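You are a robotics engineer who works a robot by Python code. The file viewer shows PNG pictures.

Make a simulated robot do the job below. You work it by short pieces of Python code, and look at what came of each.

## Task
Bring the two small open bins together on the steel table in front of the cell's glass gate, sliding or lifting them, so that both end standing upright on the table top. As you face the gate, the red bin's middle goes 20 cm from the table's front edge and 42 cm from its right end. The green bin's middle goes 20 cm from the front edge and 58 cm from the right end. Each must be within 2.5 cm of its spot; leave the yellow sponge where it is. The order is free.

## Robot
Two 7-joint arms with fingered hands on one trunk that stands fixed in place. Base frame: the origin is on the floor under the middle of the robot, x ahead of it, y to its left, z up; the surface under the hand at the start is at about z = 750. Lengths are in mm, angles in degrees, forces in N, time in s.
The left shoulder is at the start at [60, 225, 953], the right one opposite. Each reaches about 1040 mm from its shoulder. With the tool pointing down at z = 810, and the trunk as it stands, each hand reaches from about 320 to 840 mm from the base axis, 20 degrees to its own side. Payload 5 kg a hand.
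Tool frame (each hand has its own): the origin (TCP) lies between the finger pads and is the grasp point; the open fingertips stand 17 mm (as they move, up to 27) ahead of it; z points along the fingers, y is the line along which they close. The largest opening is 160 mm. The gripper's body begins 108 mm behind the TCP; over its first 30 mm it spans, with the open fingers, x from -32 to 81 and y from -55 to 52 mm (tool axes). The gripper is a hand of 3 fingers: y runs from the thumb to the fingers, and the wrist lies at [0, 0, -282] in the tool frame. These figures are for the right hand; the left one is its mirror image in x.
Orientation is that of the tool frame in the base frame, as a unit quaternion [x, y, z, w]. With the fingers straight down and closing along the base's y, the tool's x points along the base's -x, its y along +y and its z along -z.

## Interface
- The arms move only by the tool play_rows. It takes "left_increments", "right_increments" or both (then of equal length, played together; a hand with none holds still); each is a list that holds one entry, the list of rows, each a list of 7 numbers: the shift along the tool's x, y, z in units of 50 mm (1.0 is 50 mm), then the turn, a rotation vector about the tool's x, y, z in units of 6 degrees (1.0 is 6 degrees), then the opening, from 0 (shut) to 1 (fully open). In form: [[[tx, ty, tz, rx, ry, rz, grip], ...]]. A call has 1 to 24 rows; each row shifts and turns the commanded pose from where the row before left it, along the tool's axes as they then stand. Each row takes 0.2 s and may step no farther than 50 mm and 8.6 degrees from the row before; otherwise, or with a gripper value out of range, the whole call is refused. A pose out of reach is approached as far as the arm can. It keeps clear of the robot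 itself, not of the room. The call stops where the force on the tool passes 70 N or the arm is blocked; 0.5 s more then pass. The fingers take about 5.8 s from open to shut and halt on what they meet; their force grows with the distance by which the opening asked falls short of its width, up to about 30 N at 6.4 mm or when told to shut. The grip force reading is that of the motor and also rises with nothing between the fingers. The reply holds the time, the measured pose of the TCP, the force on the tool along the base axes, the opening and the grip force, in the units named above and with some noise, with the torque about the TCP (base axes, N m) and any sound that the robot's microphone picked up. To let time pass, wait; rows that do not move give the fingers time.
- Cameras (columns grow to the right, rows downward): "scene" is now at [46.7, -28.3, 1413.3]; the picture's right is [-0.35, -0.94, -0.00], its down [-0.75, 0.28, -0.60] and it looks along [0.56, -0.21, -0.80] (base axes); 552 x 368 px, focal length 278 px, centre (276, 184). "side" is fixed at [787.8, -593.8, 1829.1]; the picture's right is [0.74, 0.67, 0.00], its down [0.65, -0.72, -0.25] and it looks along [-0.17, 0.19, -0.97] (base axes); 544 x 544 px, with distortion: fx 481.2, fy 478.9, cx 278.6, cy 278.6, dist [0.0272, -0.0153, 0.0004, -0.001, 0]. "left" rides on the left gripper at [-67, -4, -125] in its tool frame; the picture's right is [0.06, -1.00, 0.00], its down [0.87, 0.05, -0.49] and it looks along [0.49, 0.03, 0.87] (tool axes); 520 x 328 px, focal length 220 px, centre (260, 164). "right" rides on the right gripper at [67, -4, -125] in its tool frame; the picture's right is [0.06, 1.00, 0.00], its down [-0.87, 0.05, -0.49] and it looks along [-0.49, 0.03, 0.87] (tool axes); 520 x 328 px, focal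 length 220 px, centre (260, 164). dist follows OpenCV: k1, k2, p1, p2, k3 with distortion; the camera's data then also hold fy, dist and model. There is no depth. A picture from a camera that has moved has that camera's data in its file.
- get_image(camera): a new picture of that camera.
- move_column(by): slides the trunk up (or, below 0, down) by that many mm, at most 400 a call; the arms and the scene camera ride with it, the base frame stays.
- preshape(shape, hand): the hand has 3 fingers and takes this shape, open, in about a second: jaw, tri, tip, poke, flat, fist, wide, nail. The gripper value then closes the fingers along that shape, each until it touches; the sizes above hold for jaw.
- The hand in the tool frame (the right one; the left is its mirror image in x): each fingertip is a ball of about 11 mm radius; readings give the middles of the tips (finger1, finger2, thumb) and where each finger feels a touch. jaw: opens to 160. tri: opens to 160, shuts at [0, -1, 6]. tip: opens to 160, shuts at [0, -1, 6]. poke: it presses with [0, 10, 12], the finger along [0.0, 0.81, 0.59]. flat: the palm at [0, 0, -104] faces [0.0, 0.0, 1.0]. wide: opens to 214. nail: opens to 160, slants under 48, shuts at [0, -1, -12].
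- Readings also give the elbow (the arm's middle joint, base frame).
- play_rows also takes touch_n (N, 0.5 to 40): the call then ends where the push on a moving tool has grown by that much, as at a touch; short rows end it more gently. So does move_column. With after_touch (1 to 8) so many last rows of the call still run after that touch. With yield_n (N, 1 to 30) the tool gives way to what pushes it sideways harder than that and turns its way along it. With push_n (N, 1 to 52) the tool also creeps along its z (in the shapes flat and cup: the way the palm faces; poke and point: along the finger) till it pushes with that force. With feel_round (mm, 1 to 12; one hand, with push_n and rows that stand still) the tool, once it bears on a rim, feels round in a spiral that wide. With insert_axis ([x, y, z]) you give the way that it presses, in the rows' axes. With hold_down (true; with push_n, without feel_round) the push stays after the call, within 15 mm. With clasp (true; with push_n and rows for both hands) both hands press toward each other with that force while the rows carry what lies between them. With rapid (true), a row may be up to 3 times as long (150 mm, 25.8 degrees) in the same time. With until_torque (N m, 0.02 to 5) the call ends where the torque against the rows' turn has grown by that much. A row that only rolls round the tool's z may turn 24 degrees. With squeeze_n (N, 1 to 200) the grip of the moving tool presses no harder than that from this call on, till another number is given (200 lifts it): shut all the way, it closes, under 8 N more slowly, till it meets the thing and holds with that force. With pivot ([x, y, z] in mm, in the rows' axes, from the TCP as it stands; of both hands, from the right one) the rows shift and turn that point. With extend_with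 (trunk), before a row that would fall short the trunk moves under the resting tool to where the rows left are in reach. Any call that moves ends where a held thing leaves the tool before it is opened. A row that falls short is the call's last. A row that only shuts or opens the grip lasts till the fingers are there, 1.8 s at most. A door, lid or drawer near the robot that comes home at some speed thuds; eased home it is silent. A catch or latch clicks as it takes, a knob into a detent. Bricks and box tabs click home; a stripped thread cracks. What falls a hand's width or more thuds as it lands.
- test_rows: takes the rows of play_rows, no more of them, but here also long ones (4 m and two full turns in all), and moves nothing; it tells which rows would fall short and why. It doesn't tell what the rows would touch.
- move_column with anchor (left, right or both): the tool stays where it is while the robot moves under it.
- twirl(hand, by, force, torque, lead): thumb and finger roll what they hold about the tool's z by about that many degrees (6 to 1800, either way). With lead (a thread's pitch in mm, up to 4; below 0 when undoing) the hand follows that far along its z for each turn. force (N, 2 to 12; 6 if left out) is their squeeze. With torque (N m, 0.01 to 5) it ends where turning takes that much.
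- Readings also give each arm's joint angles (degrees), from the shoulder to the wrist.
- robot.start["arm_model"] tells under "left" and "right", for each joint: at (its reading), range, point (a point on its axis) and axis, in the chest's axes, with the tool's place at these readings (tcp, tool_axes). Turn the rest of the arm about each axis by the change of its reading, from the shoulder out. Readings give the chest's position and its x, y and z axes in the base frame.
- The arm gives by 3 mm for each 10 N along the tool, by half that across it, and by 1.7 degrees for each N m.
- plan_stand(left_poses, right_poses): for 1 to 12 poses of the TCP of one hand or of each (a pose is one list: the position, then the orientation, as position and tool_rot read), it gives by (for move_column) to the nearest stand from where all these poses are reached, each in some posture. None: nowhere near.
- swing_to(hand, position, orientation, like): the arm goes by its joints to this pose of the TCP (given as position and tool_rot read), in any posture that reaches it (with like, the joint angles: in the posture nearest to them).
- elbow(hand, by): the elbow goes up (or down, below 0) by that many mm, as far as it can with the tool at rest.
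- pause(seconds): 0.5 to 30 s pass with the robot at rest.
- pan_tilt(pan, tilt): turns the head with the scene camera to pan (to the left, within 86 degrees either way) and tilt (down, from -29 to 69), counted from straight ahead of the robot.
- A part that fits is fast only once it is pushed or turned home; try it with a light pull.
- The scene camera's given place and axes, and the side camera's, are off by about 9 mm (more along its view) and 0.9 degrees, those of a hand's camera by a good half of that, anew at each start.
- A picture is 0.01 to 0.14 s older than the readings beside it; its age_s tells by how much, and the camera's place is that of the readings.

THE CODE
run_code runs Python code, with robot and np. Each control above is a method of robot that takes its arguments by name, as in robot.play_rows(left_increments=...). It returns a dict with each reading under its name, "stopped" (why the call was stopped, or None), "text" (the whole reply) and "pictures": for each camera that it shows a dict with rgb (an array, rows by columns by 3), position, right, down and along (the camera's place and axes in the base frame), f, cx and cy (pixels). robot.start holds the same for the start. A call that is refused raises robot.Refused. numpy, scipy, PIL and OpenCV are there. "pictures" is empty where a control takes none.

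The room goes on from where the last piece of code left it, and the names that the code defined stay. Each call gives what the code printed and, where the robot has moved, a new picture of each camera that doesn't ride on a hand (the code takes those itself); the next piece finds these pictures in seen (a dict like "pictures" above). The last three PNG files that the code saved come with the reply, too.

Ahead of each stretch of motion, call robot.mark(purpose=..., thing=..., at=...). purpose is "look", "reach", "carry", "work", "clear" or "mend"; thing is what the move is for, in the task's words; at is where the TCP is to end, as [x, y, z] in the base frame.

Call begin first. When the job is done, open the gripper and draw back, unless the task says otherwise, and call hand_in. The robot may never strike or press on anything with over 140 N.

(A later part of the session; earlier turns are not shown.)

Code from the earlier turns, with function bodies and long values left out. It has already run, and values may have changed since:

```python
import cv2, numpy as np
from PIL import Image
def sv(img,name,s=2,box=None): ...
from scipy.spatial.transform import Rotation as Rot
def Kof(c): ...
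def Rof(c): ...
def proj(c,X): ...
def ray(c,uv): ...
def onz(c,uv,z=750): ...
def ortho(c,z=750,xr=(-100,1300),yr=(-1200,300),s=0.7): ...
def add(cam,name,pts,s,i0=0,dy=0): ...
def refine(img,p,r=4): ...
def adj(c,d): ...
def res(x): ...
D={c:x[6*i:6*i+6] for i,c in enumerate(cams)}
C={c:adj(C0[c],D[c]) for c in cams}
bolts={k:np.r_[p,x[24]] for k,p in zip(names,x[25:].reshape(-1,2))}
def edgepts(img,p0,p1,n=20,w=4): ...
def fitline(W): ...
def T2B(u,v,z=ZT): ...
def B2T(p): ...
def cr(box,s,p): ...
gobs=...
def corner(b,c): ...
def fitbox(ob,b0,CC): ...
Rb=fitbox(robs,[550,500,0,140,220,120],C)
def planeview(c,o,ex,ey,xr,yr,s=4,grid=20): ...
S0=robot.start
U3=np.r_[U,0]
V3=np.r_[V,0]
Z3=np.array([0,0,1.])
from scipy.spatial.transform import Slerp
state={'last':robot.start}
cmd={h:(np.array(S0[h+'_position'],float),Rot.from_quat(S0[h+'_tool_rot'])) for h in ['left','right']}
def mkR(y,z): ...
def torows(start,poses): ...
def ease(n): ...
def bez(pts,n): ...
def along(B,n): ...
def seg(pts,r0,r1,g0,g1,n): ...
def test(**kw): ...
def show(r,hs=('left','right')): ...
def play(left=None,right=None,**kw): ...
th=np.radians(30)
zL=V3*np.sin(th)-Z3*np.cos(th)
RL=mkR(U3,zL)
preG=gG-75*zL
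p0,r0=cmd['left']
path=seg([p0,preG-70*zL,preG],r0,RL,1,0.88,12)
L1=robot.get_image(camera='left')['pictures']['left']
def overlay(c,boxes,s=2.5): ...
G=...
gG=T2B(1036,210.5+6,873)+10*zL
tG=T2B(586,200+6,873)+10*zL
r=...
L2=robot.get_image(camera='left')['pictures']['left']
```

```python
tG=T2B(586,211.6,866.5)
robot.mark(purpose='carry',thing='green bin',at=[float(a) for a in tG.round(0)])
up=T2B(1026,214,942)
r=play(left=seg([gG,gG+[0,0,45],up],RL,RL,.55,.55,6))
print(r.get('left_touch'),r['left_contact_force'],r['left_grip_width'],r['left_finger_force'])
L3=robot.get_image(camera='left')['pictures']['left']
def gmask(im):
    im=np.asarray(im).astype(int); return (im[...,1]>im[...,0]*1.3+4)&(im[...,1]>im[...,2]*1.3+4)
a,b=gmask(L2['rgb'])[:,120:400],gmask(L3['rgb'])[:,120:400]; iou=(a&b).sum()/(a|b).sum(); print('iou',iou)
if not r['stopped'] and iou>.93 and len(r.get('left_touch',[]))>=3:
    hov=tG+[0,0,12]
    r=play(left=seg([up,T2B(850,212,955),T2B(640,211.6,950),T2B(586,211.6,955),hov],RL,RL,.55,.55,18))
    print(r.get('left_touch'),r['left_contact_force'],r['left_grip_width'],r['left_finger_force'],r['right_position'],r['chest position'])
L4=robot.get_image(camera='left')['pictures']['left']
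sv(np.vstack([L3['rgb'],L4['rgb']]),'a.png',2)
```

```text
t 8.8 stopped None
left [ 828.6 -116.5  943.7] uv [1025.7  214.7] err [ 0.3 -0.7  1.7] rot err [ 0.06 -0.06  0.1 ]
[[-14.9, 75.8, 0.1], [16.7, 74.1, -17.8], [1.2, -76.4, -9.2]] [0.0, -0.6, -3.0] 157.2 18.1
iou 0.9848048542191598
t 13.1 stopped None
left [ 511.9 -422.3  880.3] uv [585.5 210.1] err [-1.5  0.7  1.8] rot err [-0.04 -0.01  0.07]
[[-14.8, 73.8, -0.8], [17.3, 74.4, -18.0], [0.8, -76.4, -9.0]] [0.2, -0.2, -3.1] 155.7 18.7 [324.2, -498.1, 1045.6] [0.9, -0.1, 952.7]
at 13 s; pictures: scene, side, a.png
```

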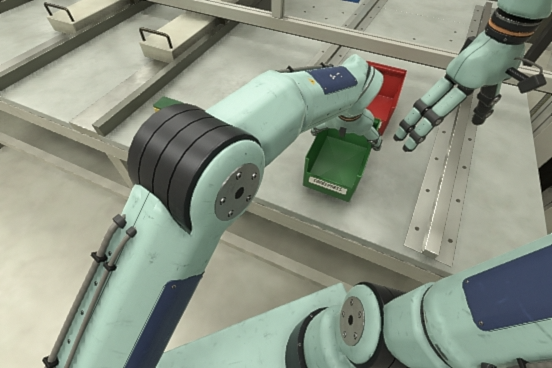

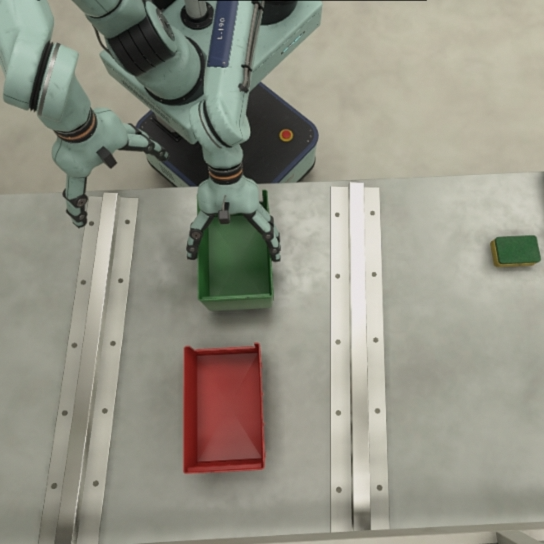

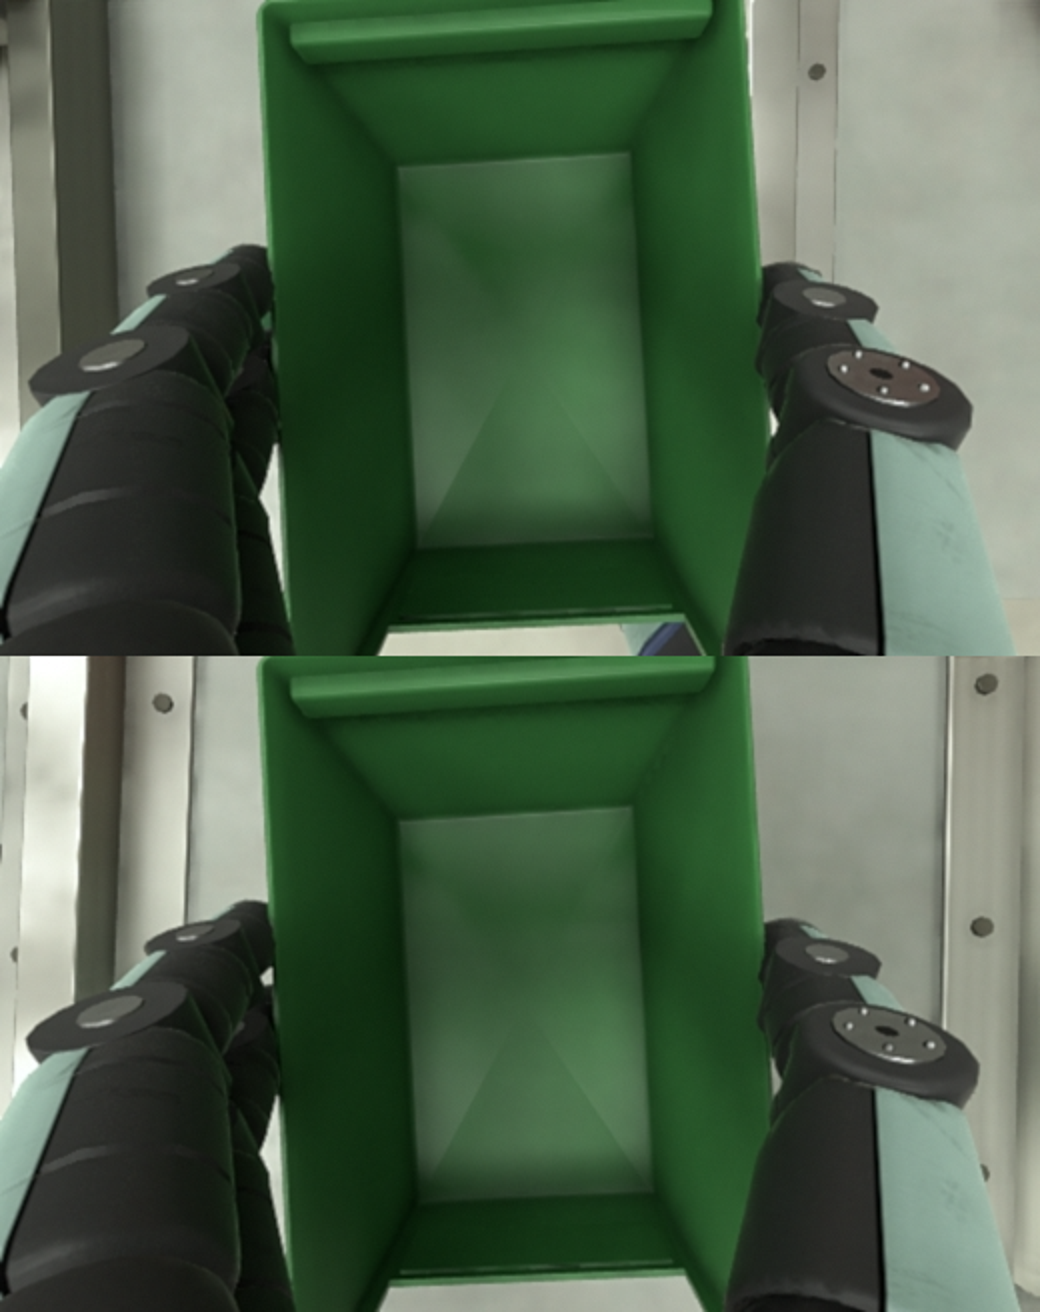

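```python
p=cmd['left'][0]
r=play(left=[(p+[0,0,-d]+V3*min(d,10)*.1,RL,.55) for d in (5,9,12,14,15.5,17)],touch_n=3.5)
print(r.get('left_touch'),r['left_contact_force'],r['left_wrist_torque'])
if r['left_contact_force'][2]>-1.2:
    p=cmd['left'][0]
    outL=T2B(830,70,1010)
    robot.mark(purpose='clear',thing='green bin',at=[float(a) for a in outL.round(0)])
    r=play(left=[(p,cmd['left'][1],.86)])
    print(r.get('left_touch'),r['left_contact_force'],r['left_grip_width'],r['left_fingertips'])
L5=robot.get_image(camera='left')['pictures']['left']
Gt=np.r_[586,200,0,G[3:]]
sv(overlay(adj(L5,D['left']),[Gt]),'a.png',1)
```

```text
t 14.7 stopped stopped in row 6 (left hand): the force on the tool changed by as much as was asked; the commanded pose now lies on the row's line, as far along as the tool got
left [ 516.1 -423.8  867.3] uv [587.4 214.1] err [0. 0. 0.] rot err [0. 0. 0.]
[[-15.1, 73.4, 1.3], [17.4, 73.9, -18.9], [0.9, -76.8, -9.8]] [-0.7, 0.4, -0.5] [-0.03, 0.04, -0.01]
t 16.4 stopped None
left [ 516.2 -424.   867.1] uv [587.3 214.3] err [ 0.1 -0.2 -0.2] rot err [-0.01 -0.24  0.15]
None [0.4, 0.4, -0.6] 182.5 [[-14.8, 101.5, -1.0], [14.6, 102.4, -1.0], [-0.1, -104.1, -2.9]]
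at 16 s; pictures: scene, side, a.png
```

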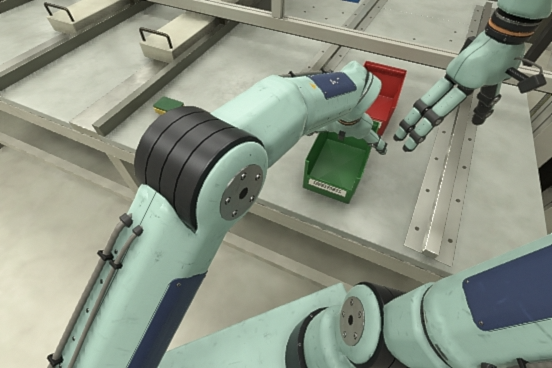

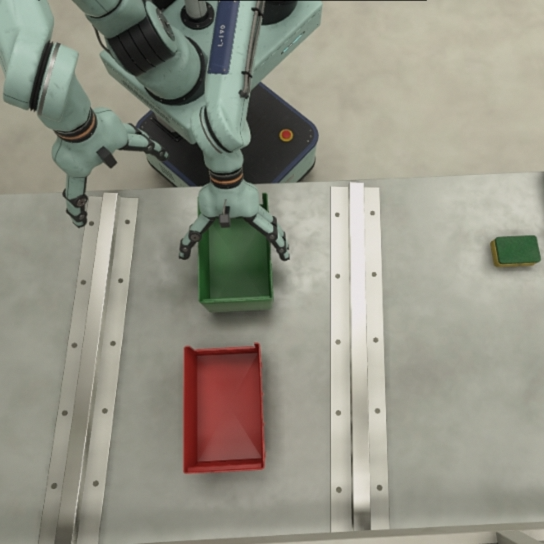

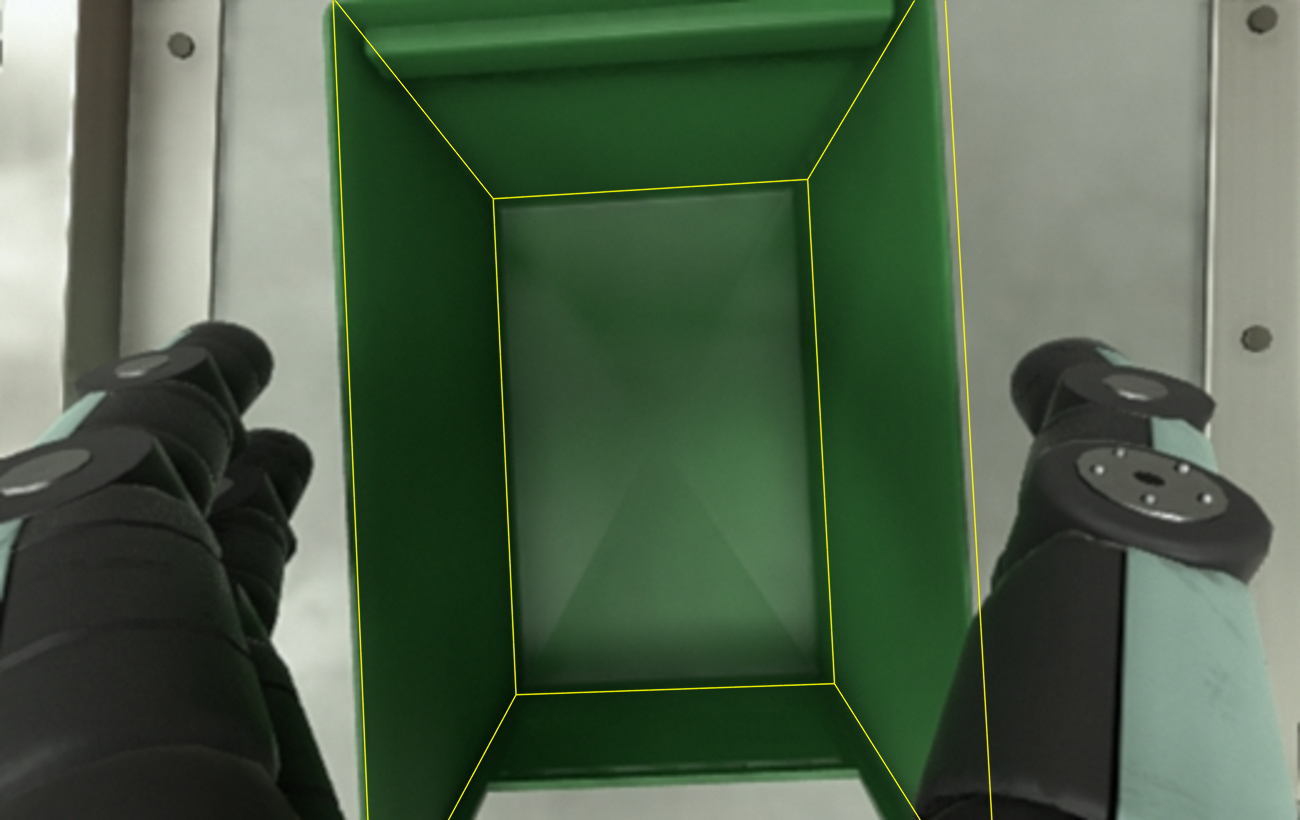

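```python
p,r0=cmd['left']
pathL=seg([p,p-90*zL,p-125*zL+30*U3,outL],r0,RL,.86,.86,11)
for q,_,_ in pathL: print(B2T(q).round(),q[2].round())
t=test(left=pathL)
ok=all((q[2]>905) or abs(B2T(q)[0]-587.3)<6 for q,_,_ in pathL)
if ok and 'every row' in t['text']:
    r=play(left=pathL); print(r['left_elbow'],r['left_contact_force'])
RR=mkR(V3,-Z3)
gR=T2B(555,406.5,802); preR=gR+[0,0,95]
def trap(n,a=4):
    v=np.minimum(1,np.minimum((np.arange(n)+.7)/a,(n-np.arange(n)-.3)/a)); return np.cumsum(v)/v.sum()
def seg2(pts,r0,r1,g0,g1,n,nr=None,ng=None):
    nr=nr or n; ng=ng or n
    Pp=bez(pts,n); sl=Slerp([0,1],Rot.concatenate([r0,r1])); e=np.clip(np.r_[trap(nr,3),np.ones(n-nr)],0,1)
    return [(Pp[i],sl(e[i]),g0+(g1-g0)*min(1,(i+1)/ng)) for i in range(n)]
p,r0=cmd['right']
pathR=seg2([p,T2B(540,390,1040),preR+[0,0,90],preR],r0,RR,1,.25,22,20,21)
test(right=pathR)
```

```text
[587. 211.] 873.0
[589. 200.] 891.0
[595. 184.] 918.0
[617. 164.] 946.0
[653. 143.] 967.0
[695. 124.] 982.0
[738. 106.] 993.0
[775.  91.] 1000.0
[805.  80.] 1006.0
[824.  72.] 1009.0
[830.  70.] 1010.0
every row is in reach
left fingertips at the last pose, as now bent (base frame): [[665.0, -87.0, 1019.0], [647.0, -69.0, 1004.0], [509.0, -222.0, 1012.0]]
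t 19.0 stopped None
left [ 586.  -150.3 1009.7] uv [829.2  68.4] err [-1.7  0.6 -0.3] rot err [-0.04 -0.16 -0.16]
[225.6, 182.5, 1315.3] [0.1, 0.5, -0.1]
every row is in reach
right fingertips at the last pose, as now bent (base frame): [[703.0, -637.0, 891.0], [682.0, -659.0, 891.0], [564.0, -519.0, 893.0]]
at 19 s; pictures: scene, side
```

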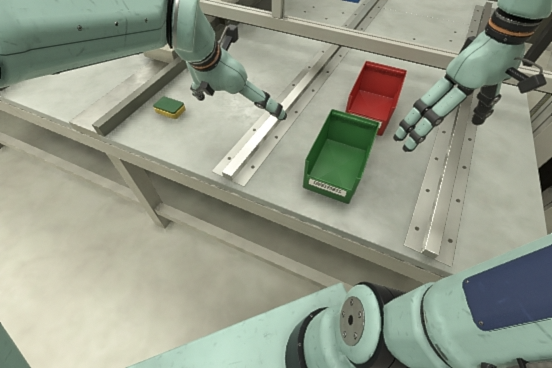

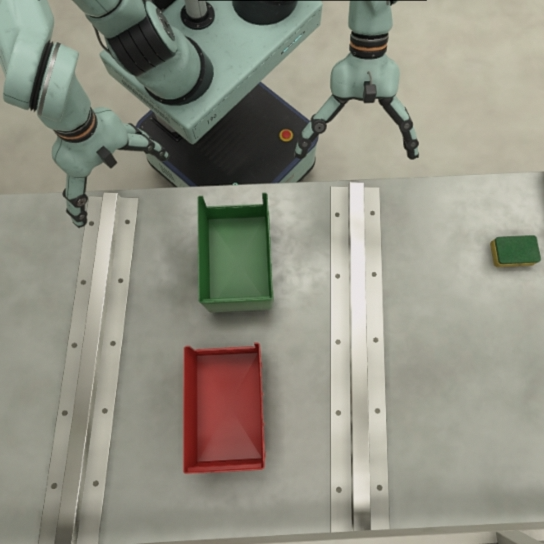

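```python
side_g=seen['side']; scene_g=seen['scene']
robot.mark(purpose='reach',thing='red bin',at=[float(a) for a in gR.round(0)])
r=play(right=pathR); print(r['text'])
R1=robot.get_image(camera='right')['pictures']['right']
Rb[3:]=G[3:]; Gt=np.r_[587.5,202,0,G[3:]]
sv(overlay(adj(R1,D['right']),[Rb,Gt]),'a.png',1)
sv(overlay(adj(side_g,D['side']),[Rb,Gt],5),'b.png',1,(500,850,1700,2450))
```

```text
t 23.9 stopped None
right [ 628.8 -584.   896.5] uv [555.2 407.3] err [ 0.7 -0.4 -0.5] rot err [-0.09  0.21  0.17]
clock: 23.9
left_position: [586.0, -150.4, 1009.6]
left_tool_rot: [0.373, 0.891, -0.1, 0.239]
left_contact_force: [-0.2, 0.0, 0.5]
left_wrist_torque: [0.0, -0.02, -0.01]
left_grip_width: 182.5
left_finger_force: 0.1
left_shape: wide
left_fingertips: [[-14.8, 101.5, -1.0], [14.6, 102.4, -1.0], [-0.1, -104.1, -2.9]]
left_joint angles: [-46.3, 29.9, -8.7, 90.2, -23.3, 50.4, 73.4]
left_elbow: [225.6, 182.5, 1315.3]
right_position: [628.8, -584.0, 896.5]
right_tool_rot: [0.925, 0.381, -0.002, 0.0]
right_contact_force: [-0.3, -0.7, -0.7]
right_wrist_torque: [0.0, 0.02, -0.01]
right_grip_width: 40.4
right_finger_force: 0.1
right_shape: jaw
right_fingertips: [[15.2, 29.8, 5.8], [-15.0, 30.5, 6.2], [-0.1, -31.5, 4.1]]
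right_joint angles: [24.3, 36.9, -0.4, 53.2, -48.3, 98.2, -8.0]
right_elbow: [308.9, -430.6, 1193.7]
right joints allow a turn about the tool's z of: [190.0, -170.0]
trunk travel left (down, up): [-341.0, 249.0]
chest position: [0.9, -0.0, 952.9]
chest axes: [[1.0, 0.0, -0.0001], [0.0, 1.0, 0.0002], [0.0001, -0.0002, 1.0]]
head pan, tilt: [-20.2, 53.2]
at 24 s; pictures: scene, side, a.png, b.png
```

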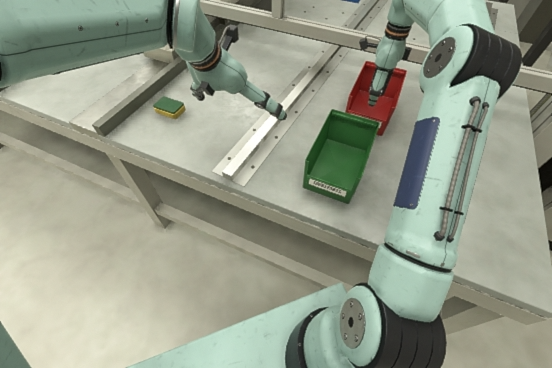

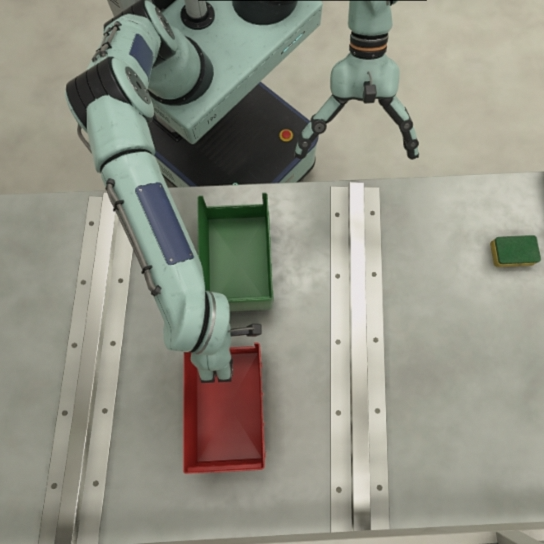

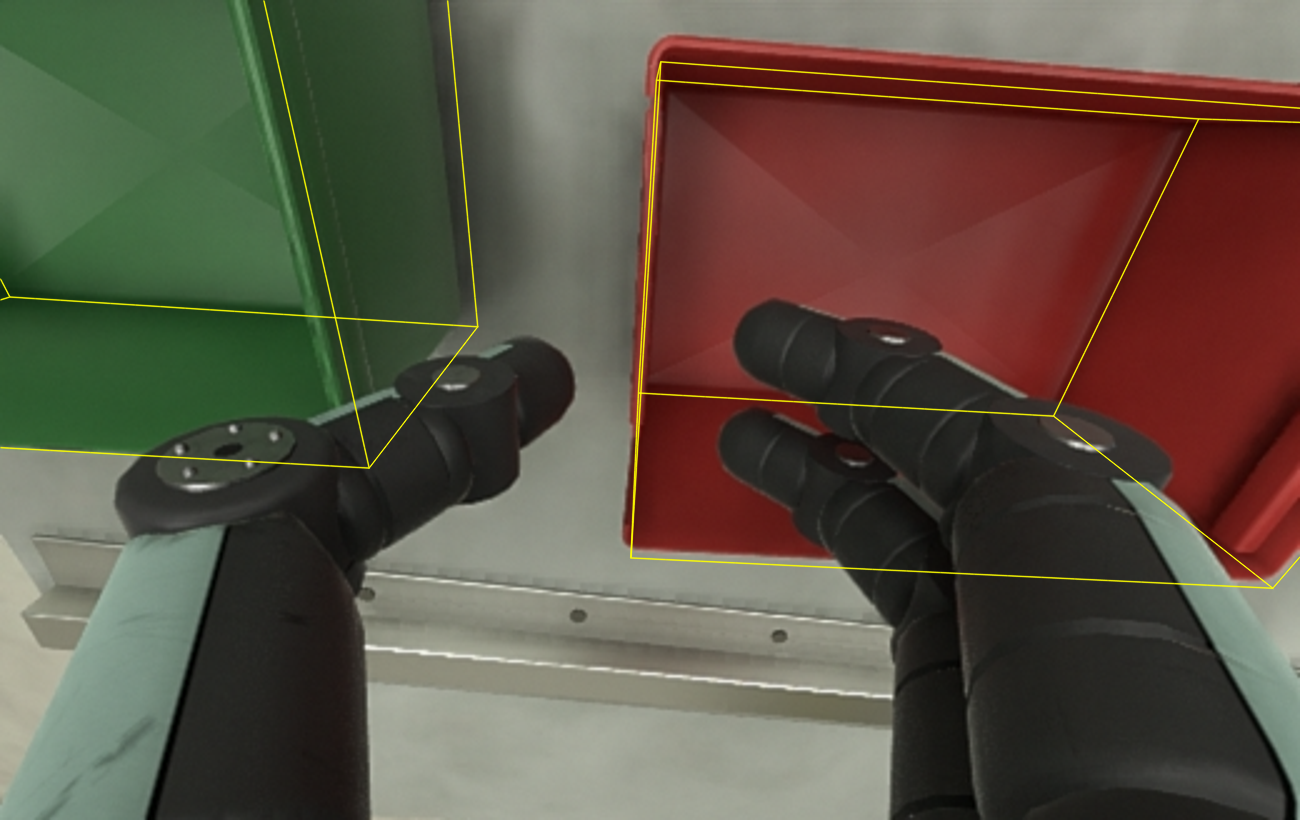

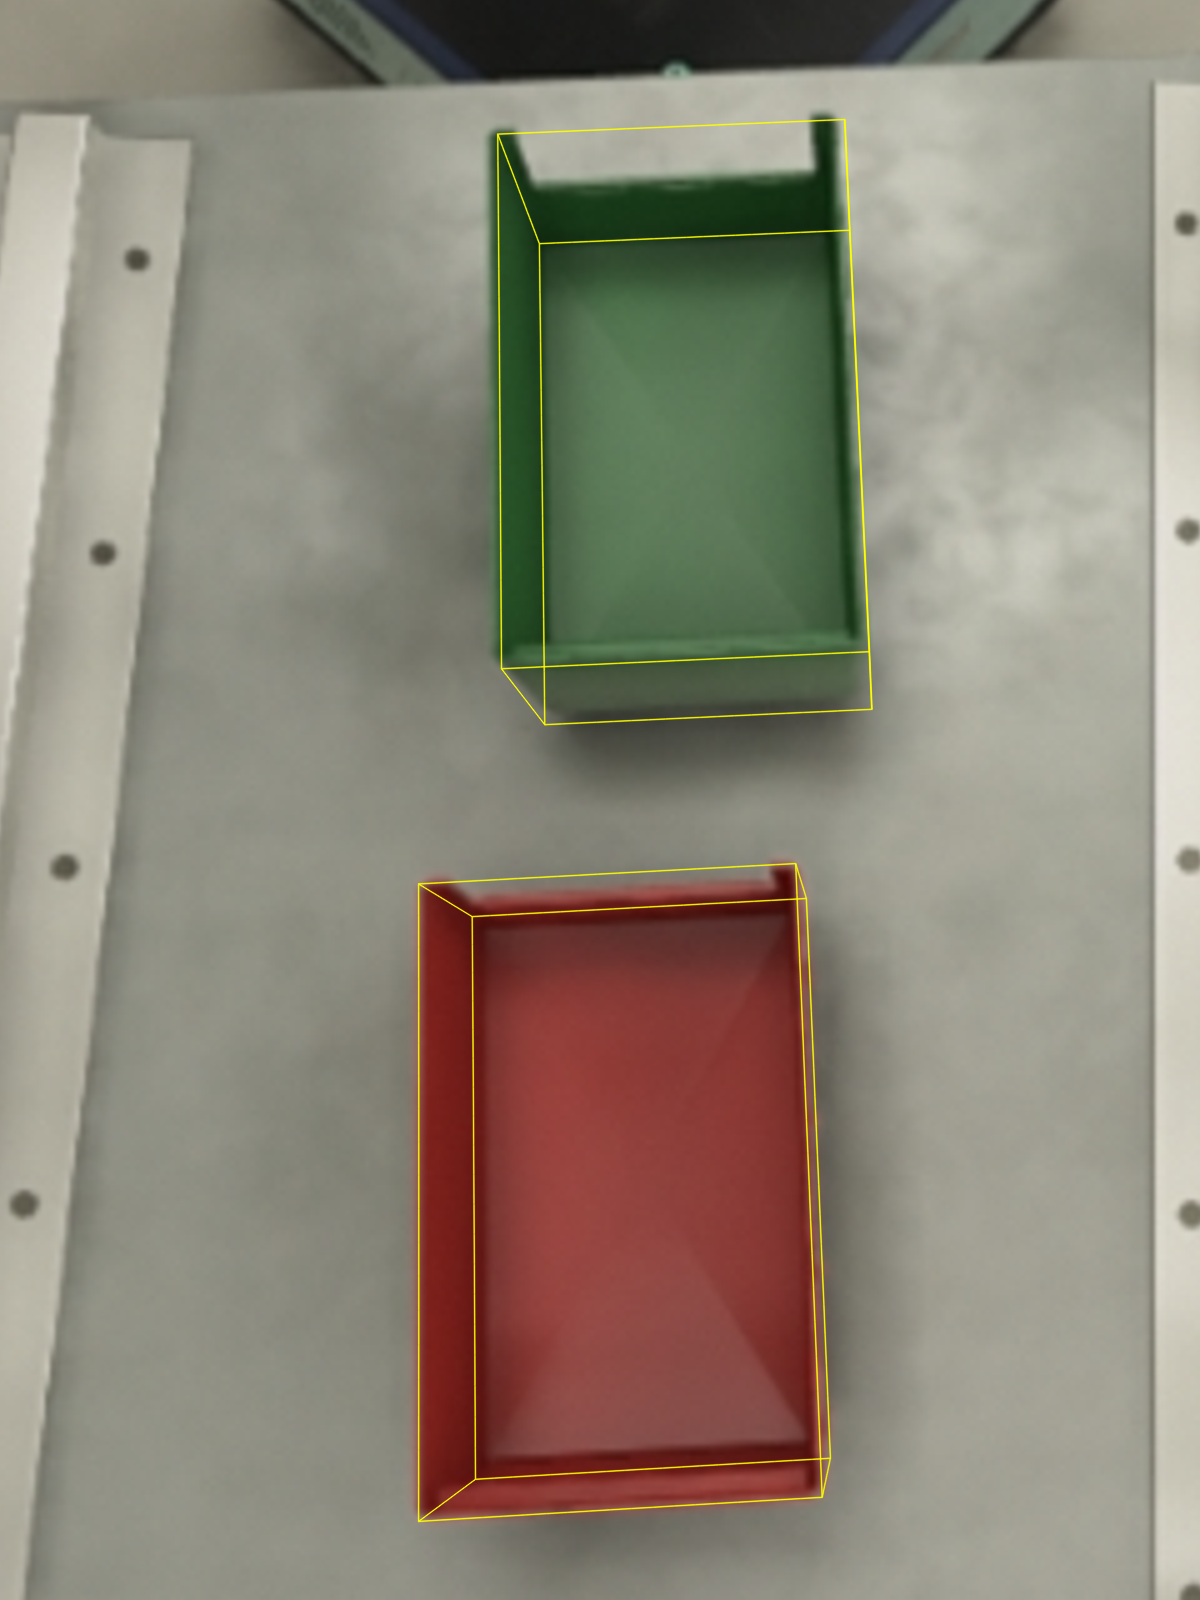

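```python
for nm,c in (('adj',adj(R1,D['right'])),('raw',R1)):
    print(nm)
    for k,p in [('BL1',(367,594)),('BL2',(578,616)),('BL3',(779,636))]:
        print(k,(B2T(onz(c,np.array(p)/2.5,753)[0])-B2T(bolts[k])).round(1))
    print('green back rim',[B2T(onz(c,np.array(p)/2.5,874)[0]).round(1) for p in [(254,0),(300,200),(343,395)]])
    print('red front lip',[B2T(onz(c,np.array(p)/2.5,818)[0]).round(1) for p in [(644,130),(636,280),(631,400)]])
    print('red rim corners',[B2T(onz(c,np.array(p)/2.5,874)[0]).round(1) for p in [(650,34),(622,548),(1270,580)]])
    d=ray(c,np.array([115,490])/2.5)[0]; tcp=np.array(state['last']['right_position']); t=((tcp+12*U3-c['position'])@U3)/(d@U3); k=c['position']+t*d; print('knuckle',B2T(k).round(1),k[2]-tcp[2])
```

```text
adj
BL1 [ 1.6 -2.5]
BL2 [ 0.9 -2. ]
BL3 [ 1.2 -1.1]
green back rim [array([634.2, 316.4]), array([593.8, 316.3]), array([538.5, 315.6])]
red front lip [array([612.7, 400.6]), array([563. , 400.6]), array([512.3, 401.3])]
red rim corners [array([633.9, 401.2]), array([483.1, 401.4]), array([483.8, 638.8])]
knuckle [567.2 328.5] 59.35634620638211
raw
BL1 [-5.2 -5.3]
BL2 [-6.4 -2.4]
BL3 [-6.7  1.2]
green back rim [array([633.5, 314.5]), array([592.1, 314.3]), array([535.5, 313.4])]
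red front lip [array([611.3, 400.6]), array([560.7, 400.7]), array([509. , 401.4])]
red rim corners [array([633.2, 401.2]), array([478.3, 401.4]), array([478.7, 645.9])]
knuckle [567.2 329.1] 63.497273447014436
at 24 s; pictures: none, as the robot has not moved
```

```python
gR=T2B(556.5,405,802)
r=play(right=seg2([preR,gR],RR,RR,.25,.17,7,7,3))
print(r['right_contact_force'],r['right_grip_width'],r.get('right_touch'))
if not r['stopped'] and np.linalg.norm(r['right_contact_force'])<3:
    r=play(right=[(gR,RR,0),(gR,RR,0)],squeeze_n=25); print(r['text'])
R2=robot.get_image(camera='right')['pictures']['right']
Gt[:2]=584,199
sv(overlay(adj(R2,D['right']),[Rb,Gt]),'a.png',1)
```

```text
t 25.9 stopped None
right [ 628.4 -580.3  803.7] uv [557.5 404.4] err [0.2 1.1 1.7] rot err [-0.09  0.21  0.17]
[-0.2, 0.5, 0.9] 26.9 None
t 28.4 stopped None
right [ 627.7 -580.1  804.8] uv [557.1 403.7] err [-0.5  1.3  2.8] rot err [-0.24  0.27  0.17]
clock: 28.4
left_position: [586.1, -150.4, 1009.6]
left_tool_rot: [0.373, 0.891, -0.1, 0.239]
left_contact_force: [0.4, -0.4, -0.1]
left_mean force: [0.01, -0.2, -0.06]
left_wrist_torque: [0.0, -0.01, 0.01]
left_grip_width: 182.5
left_finger_force: 0.0
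left_shape: wide
left_fingertips: [[-14.8, 101.5, -1.0], [14.6, 102.4, -1.0], [-0.1, -104.1, -2.9]]
left_joint angles: [-46.3, 29.9, -8.7, 90.1, -23.4, 50.4, 73.4]
left_elbow: [225.6, 182.5, 1315.3]
right_position: [627.7, -580.1, 804.8]
right_tool_rot: [0.925, 0.381, -0.003, 0.001]
right_contact_force: [-0.5, -1.0, 0.2]
right_mean force: [0.16, -0.18, 0.24]
right_wrist_torque: [-0.01, 0.01, 0.0]
right_grip_width: 0.0
right_finger_force: 25.5
right_shape: jaw
right_fingertips: [[15.4, 7.8, 6.6], [-15.2, 8.4, 5.4], [-0.3, -11.3, 5.2]]
right_touch: [[15.1, 1.1, 6.4], [-15.0, 1.5, 5.8], [0.4, -2.1, 3.6]]
right_joint angles: [26.9, 39.2, 0.4, 63.4, -43.3, 82.1, 0.8]
right_elbow: [309.9, -446.5, 1180.5]
right joints allow a turn about the tool's z of: [260.0, -180.0]
trunk travel left (down, up): [-341.0, 249.0]
chest position: [1.0, 0.1, 952.9]
chest axes: [[1.0, 0.0, -0.0002], [0.0, 1.0, 0.0002], [0.0002, -0.0002, 1.0]]
head pan, tilt: [-20.2, 53.2]
at 28 s; pictures: scene, side, a.png
```

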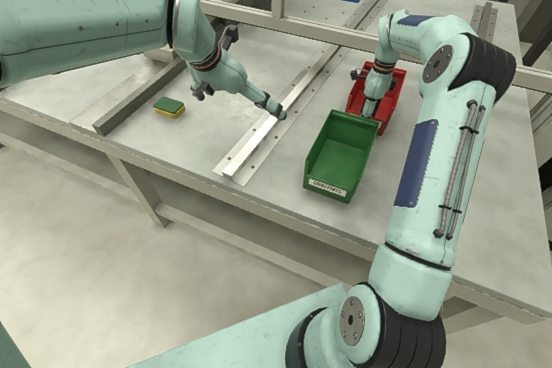

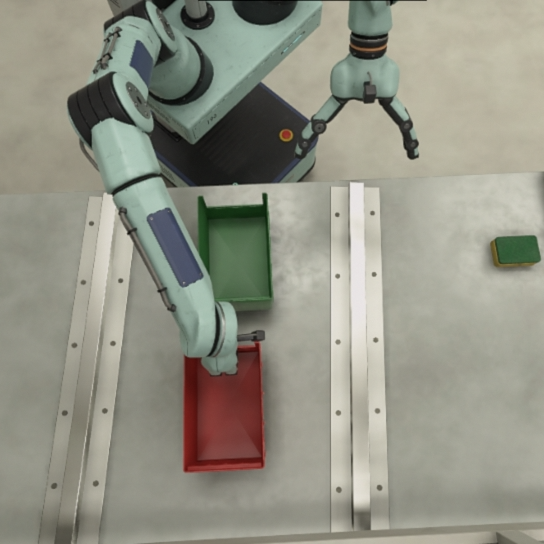

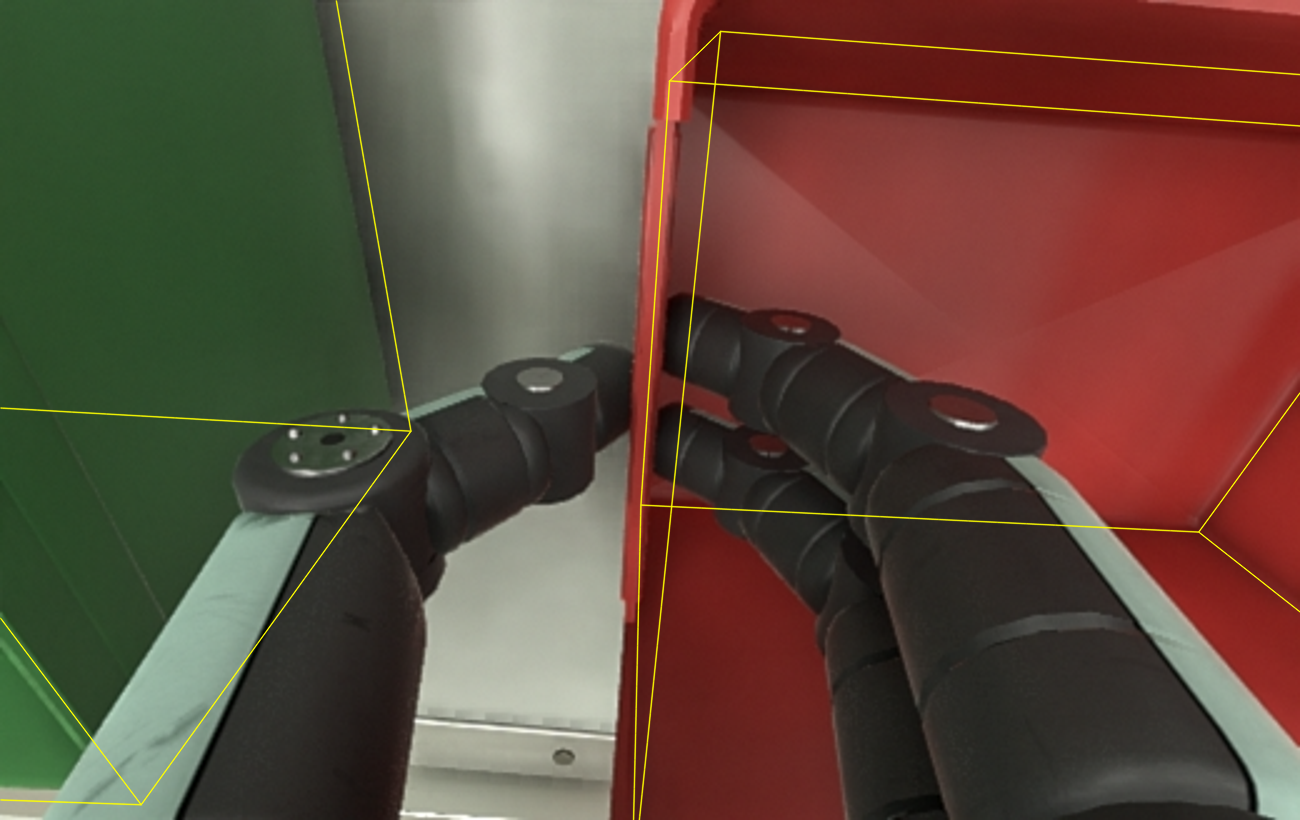

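```python
tR=T2B(425.5,84,803.5)
robot.mark(purpose='carry',thing='red bin',at=[float(a) for a in tR.round(0)])
mid=T2B(425.5,342,803.5)
r=play(right=seg([gR,T2B(425.5,405,803.5),mid],RR,RR,0,0,13))
print(r['right_contact_force'],r['right_wrist_torque'],r['right_finger_force'],r.get('right_touch'))
R3=robot.get_image(camera='right')['pictures']['right']
S3=robot.get_image(camera='side')['pictures']['side']
uv=B2T(r['right_position']); Rn=np.r_[uv[0]-2,uv[1]+116.5,0,G[3:]]
sv(overlay(adj(R3,D['right']),[Rn,Gt]),'a.png',1)
sv(overlay(adj(S3,D['side']),[Rn,Gt],5),'b.png',1,(300,850,1500,2450))
```

```text
t 31.3 stopped None
right [ 491.6 -628.4  804.5] uv [426.3 342.6] err [1.  0.2 1. ] rot err [-0.21 -0.09 -0.08]
[0.5, -0.7, -1.1] [-0.08, 0.0, 0.02] 25.4 [[15.4, 0.2, 6.1], [-15.2, 1.0, 6.0], [-0.1, -3.2, 4.0]]
at 31 s; pictures: scene, side, a.png, b.png
```

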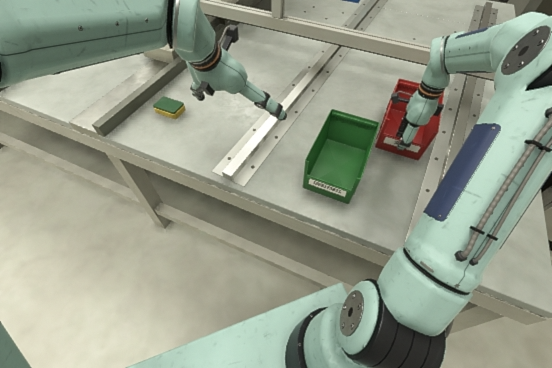

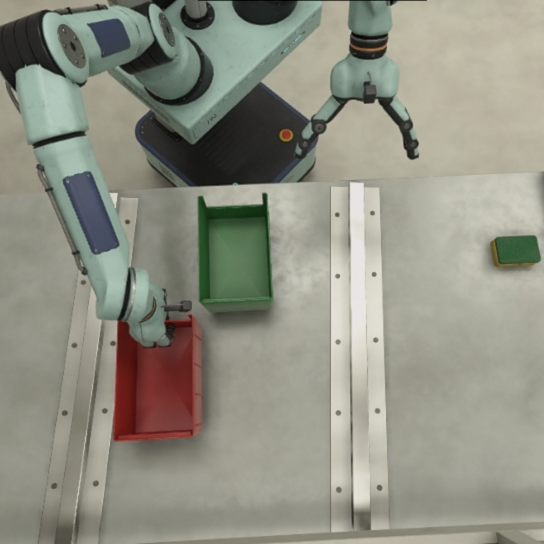

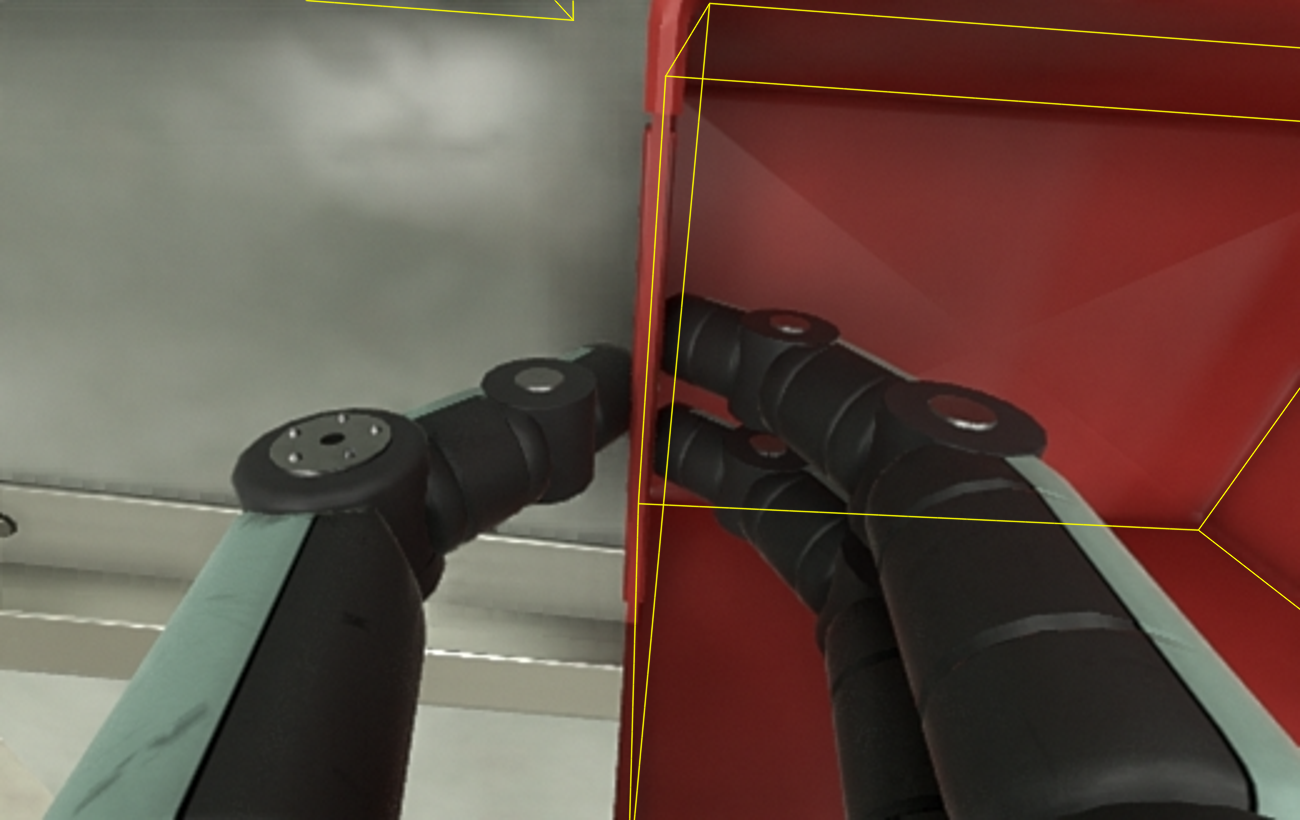

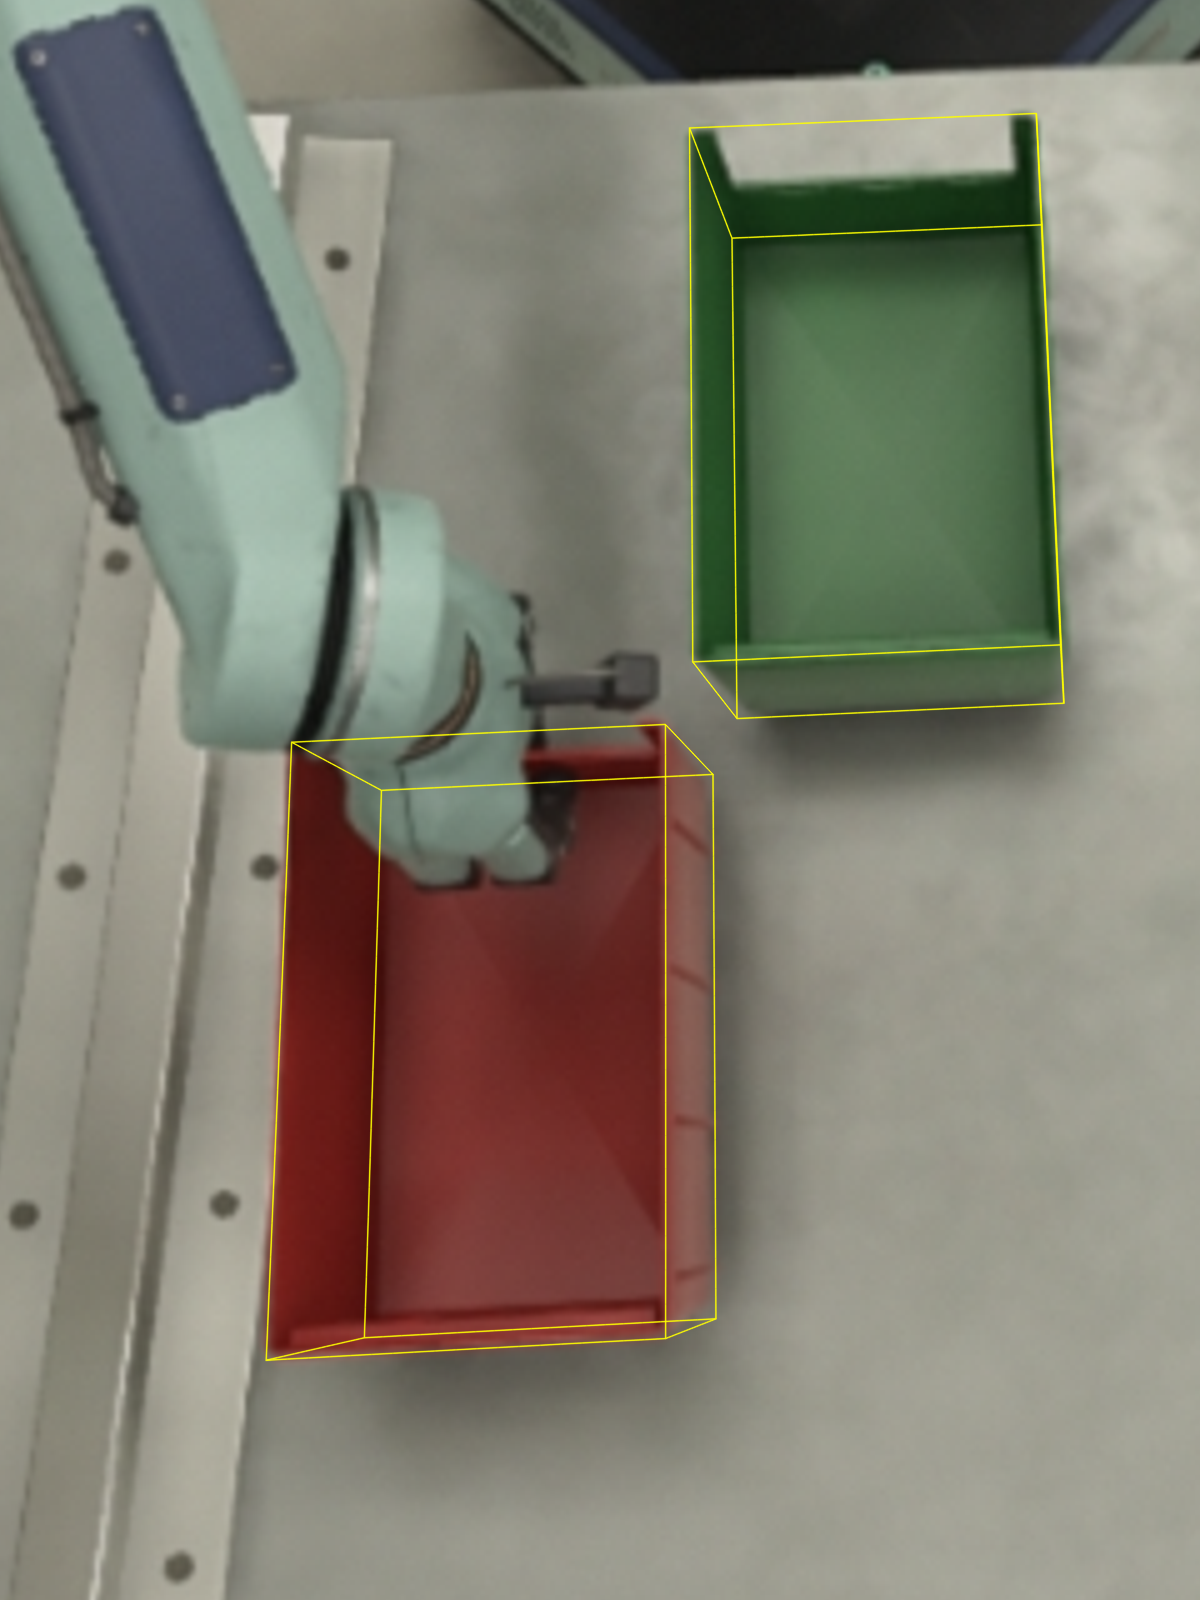

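```python
tR=T2B(425,84,803.5)
pth=seg([mid,tR],RR,RR,0,0,18)
t=test(right=pth)
if 'every row' in t['text']:
    r=play(right=pth)
    print(r['right_contact_force'],r['right_wrist_torque'],r['right_finger_force'],r.get('right_touch'))
R4=robot.get_image(camera='right')['pictures']['right']
S4=robot.get_image(camera='side')['pictures']['side']
Sc4=robot.get_image(camera='scene')['pictures']['scene']
uv=B2T(r['right_position']); Rn=np.r_[uv[0]-2,uv[1]+116.5,0,G[3:]]; print(Rn)
sv(overlay(adj(R4,D['right']),[Rn,Gt]),'a.png',1)
sv(overlay(adj(S4,D['side']),[Rn,Gt],5),'b.png',1,(300,850,1500,1750))
sv(overlay(adj(Sc4,D['scene']),[Rn,Gt],6),'c.png',1,(1650,550,2950,1650))
```

```text
every row is in reach
right fingertips at the last pose, as now bent (base frame): [[327.0, -441.0, 798.0], [305.0, -462.0, 799.0], [303.0, -438.0, 799.0]]
t 35.3 stopped None
right [ 310.9 -445.9  803.2] uv [425.8  85.7] err [ 1.8 -0.7 -0.3] rot err [-0.21 -0.09 -0.08]
[1.0, -0.4, -1.8] [-0.11, 0.04, 0.02] 24.9 [[14.2, -0.5, 6.4], [-15.1, -0.4, 5.7], [-0.1, -2.8, 4.9]]
[423.77575468 202.2267254    0.         148.65892776 234.85524976 125.66262577]
at 35 s; pictures: scene, side, a.png, b.png, c.png
```

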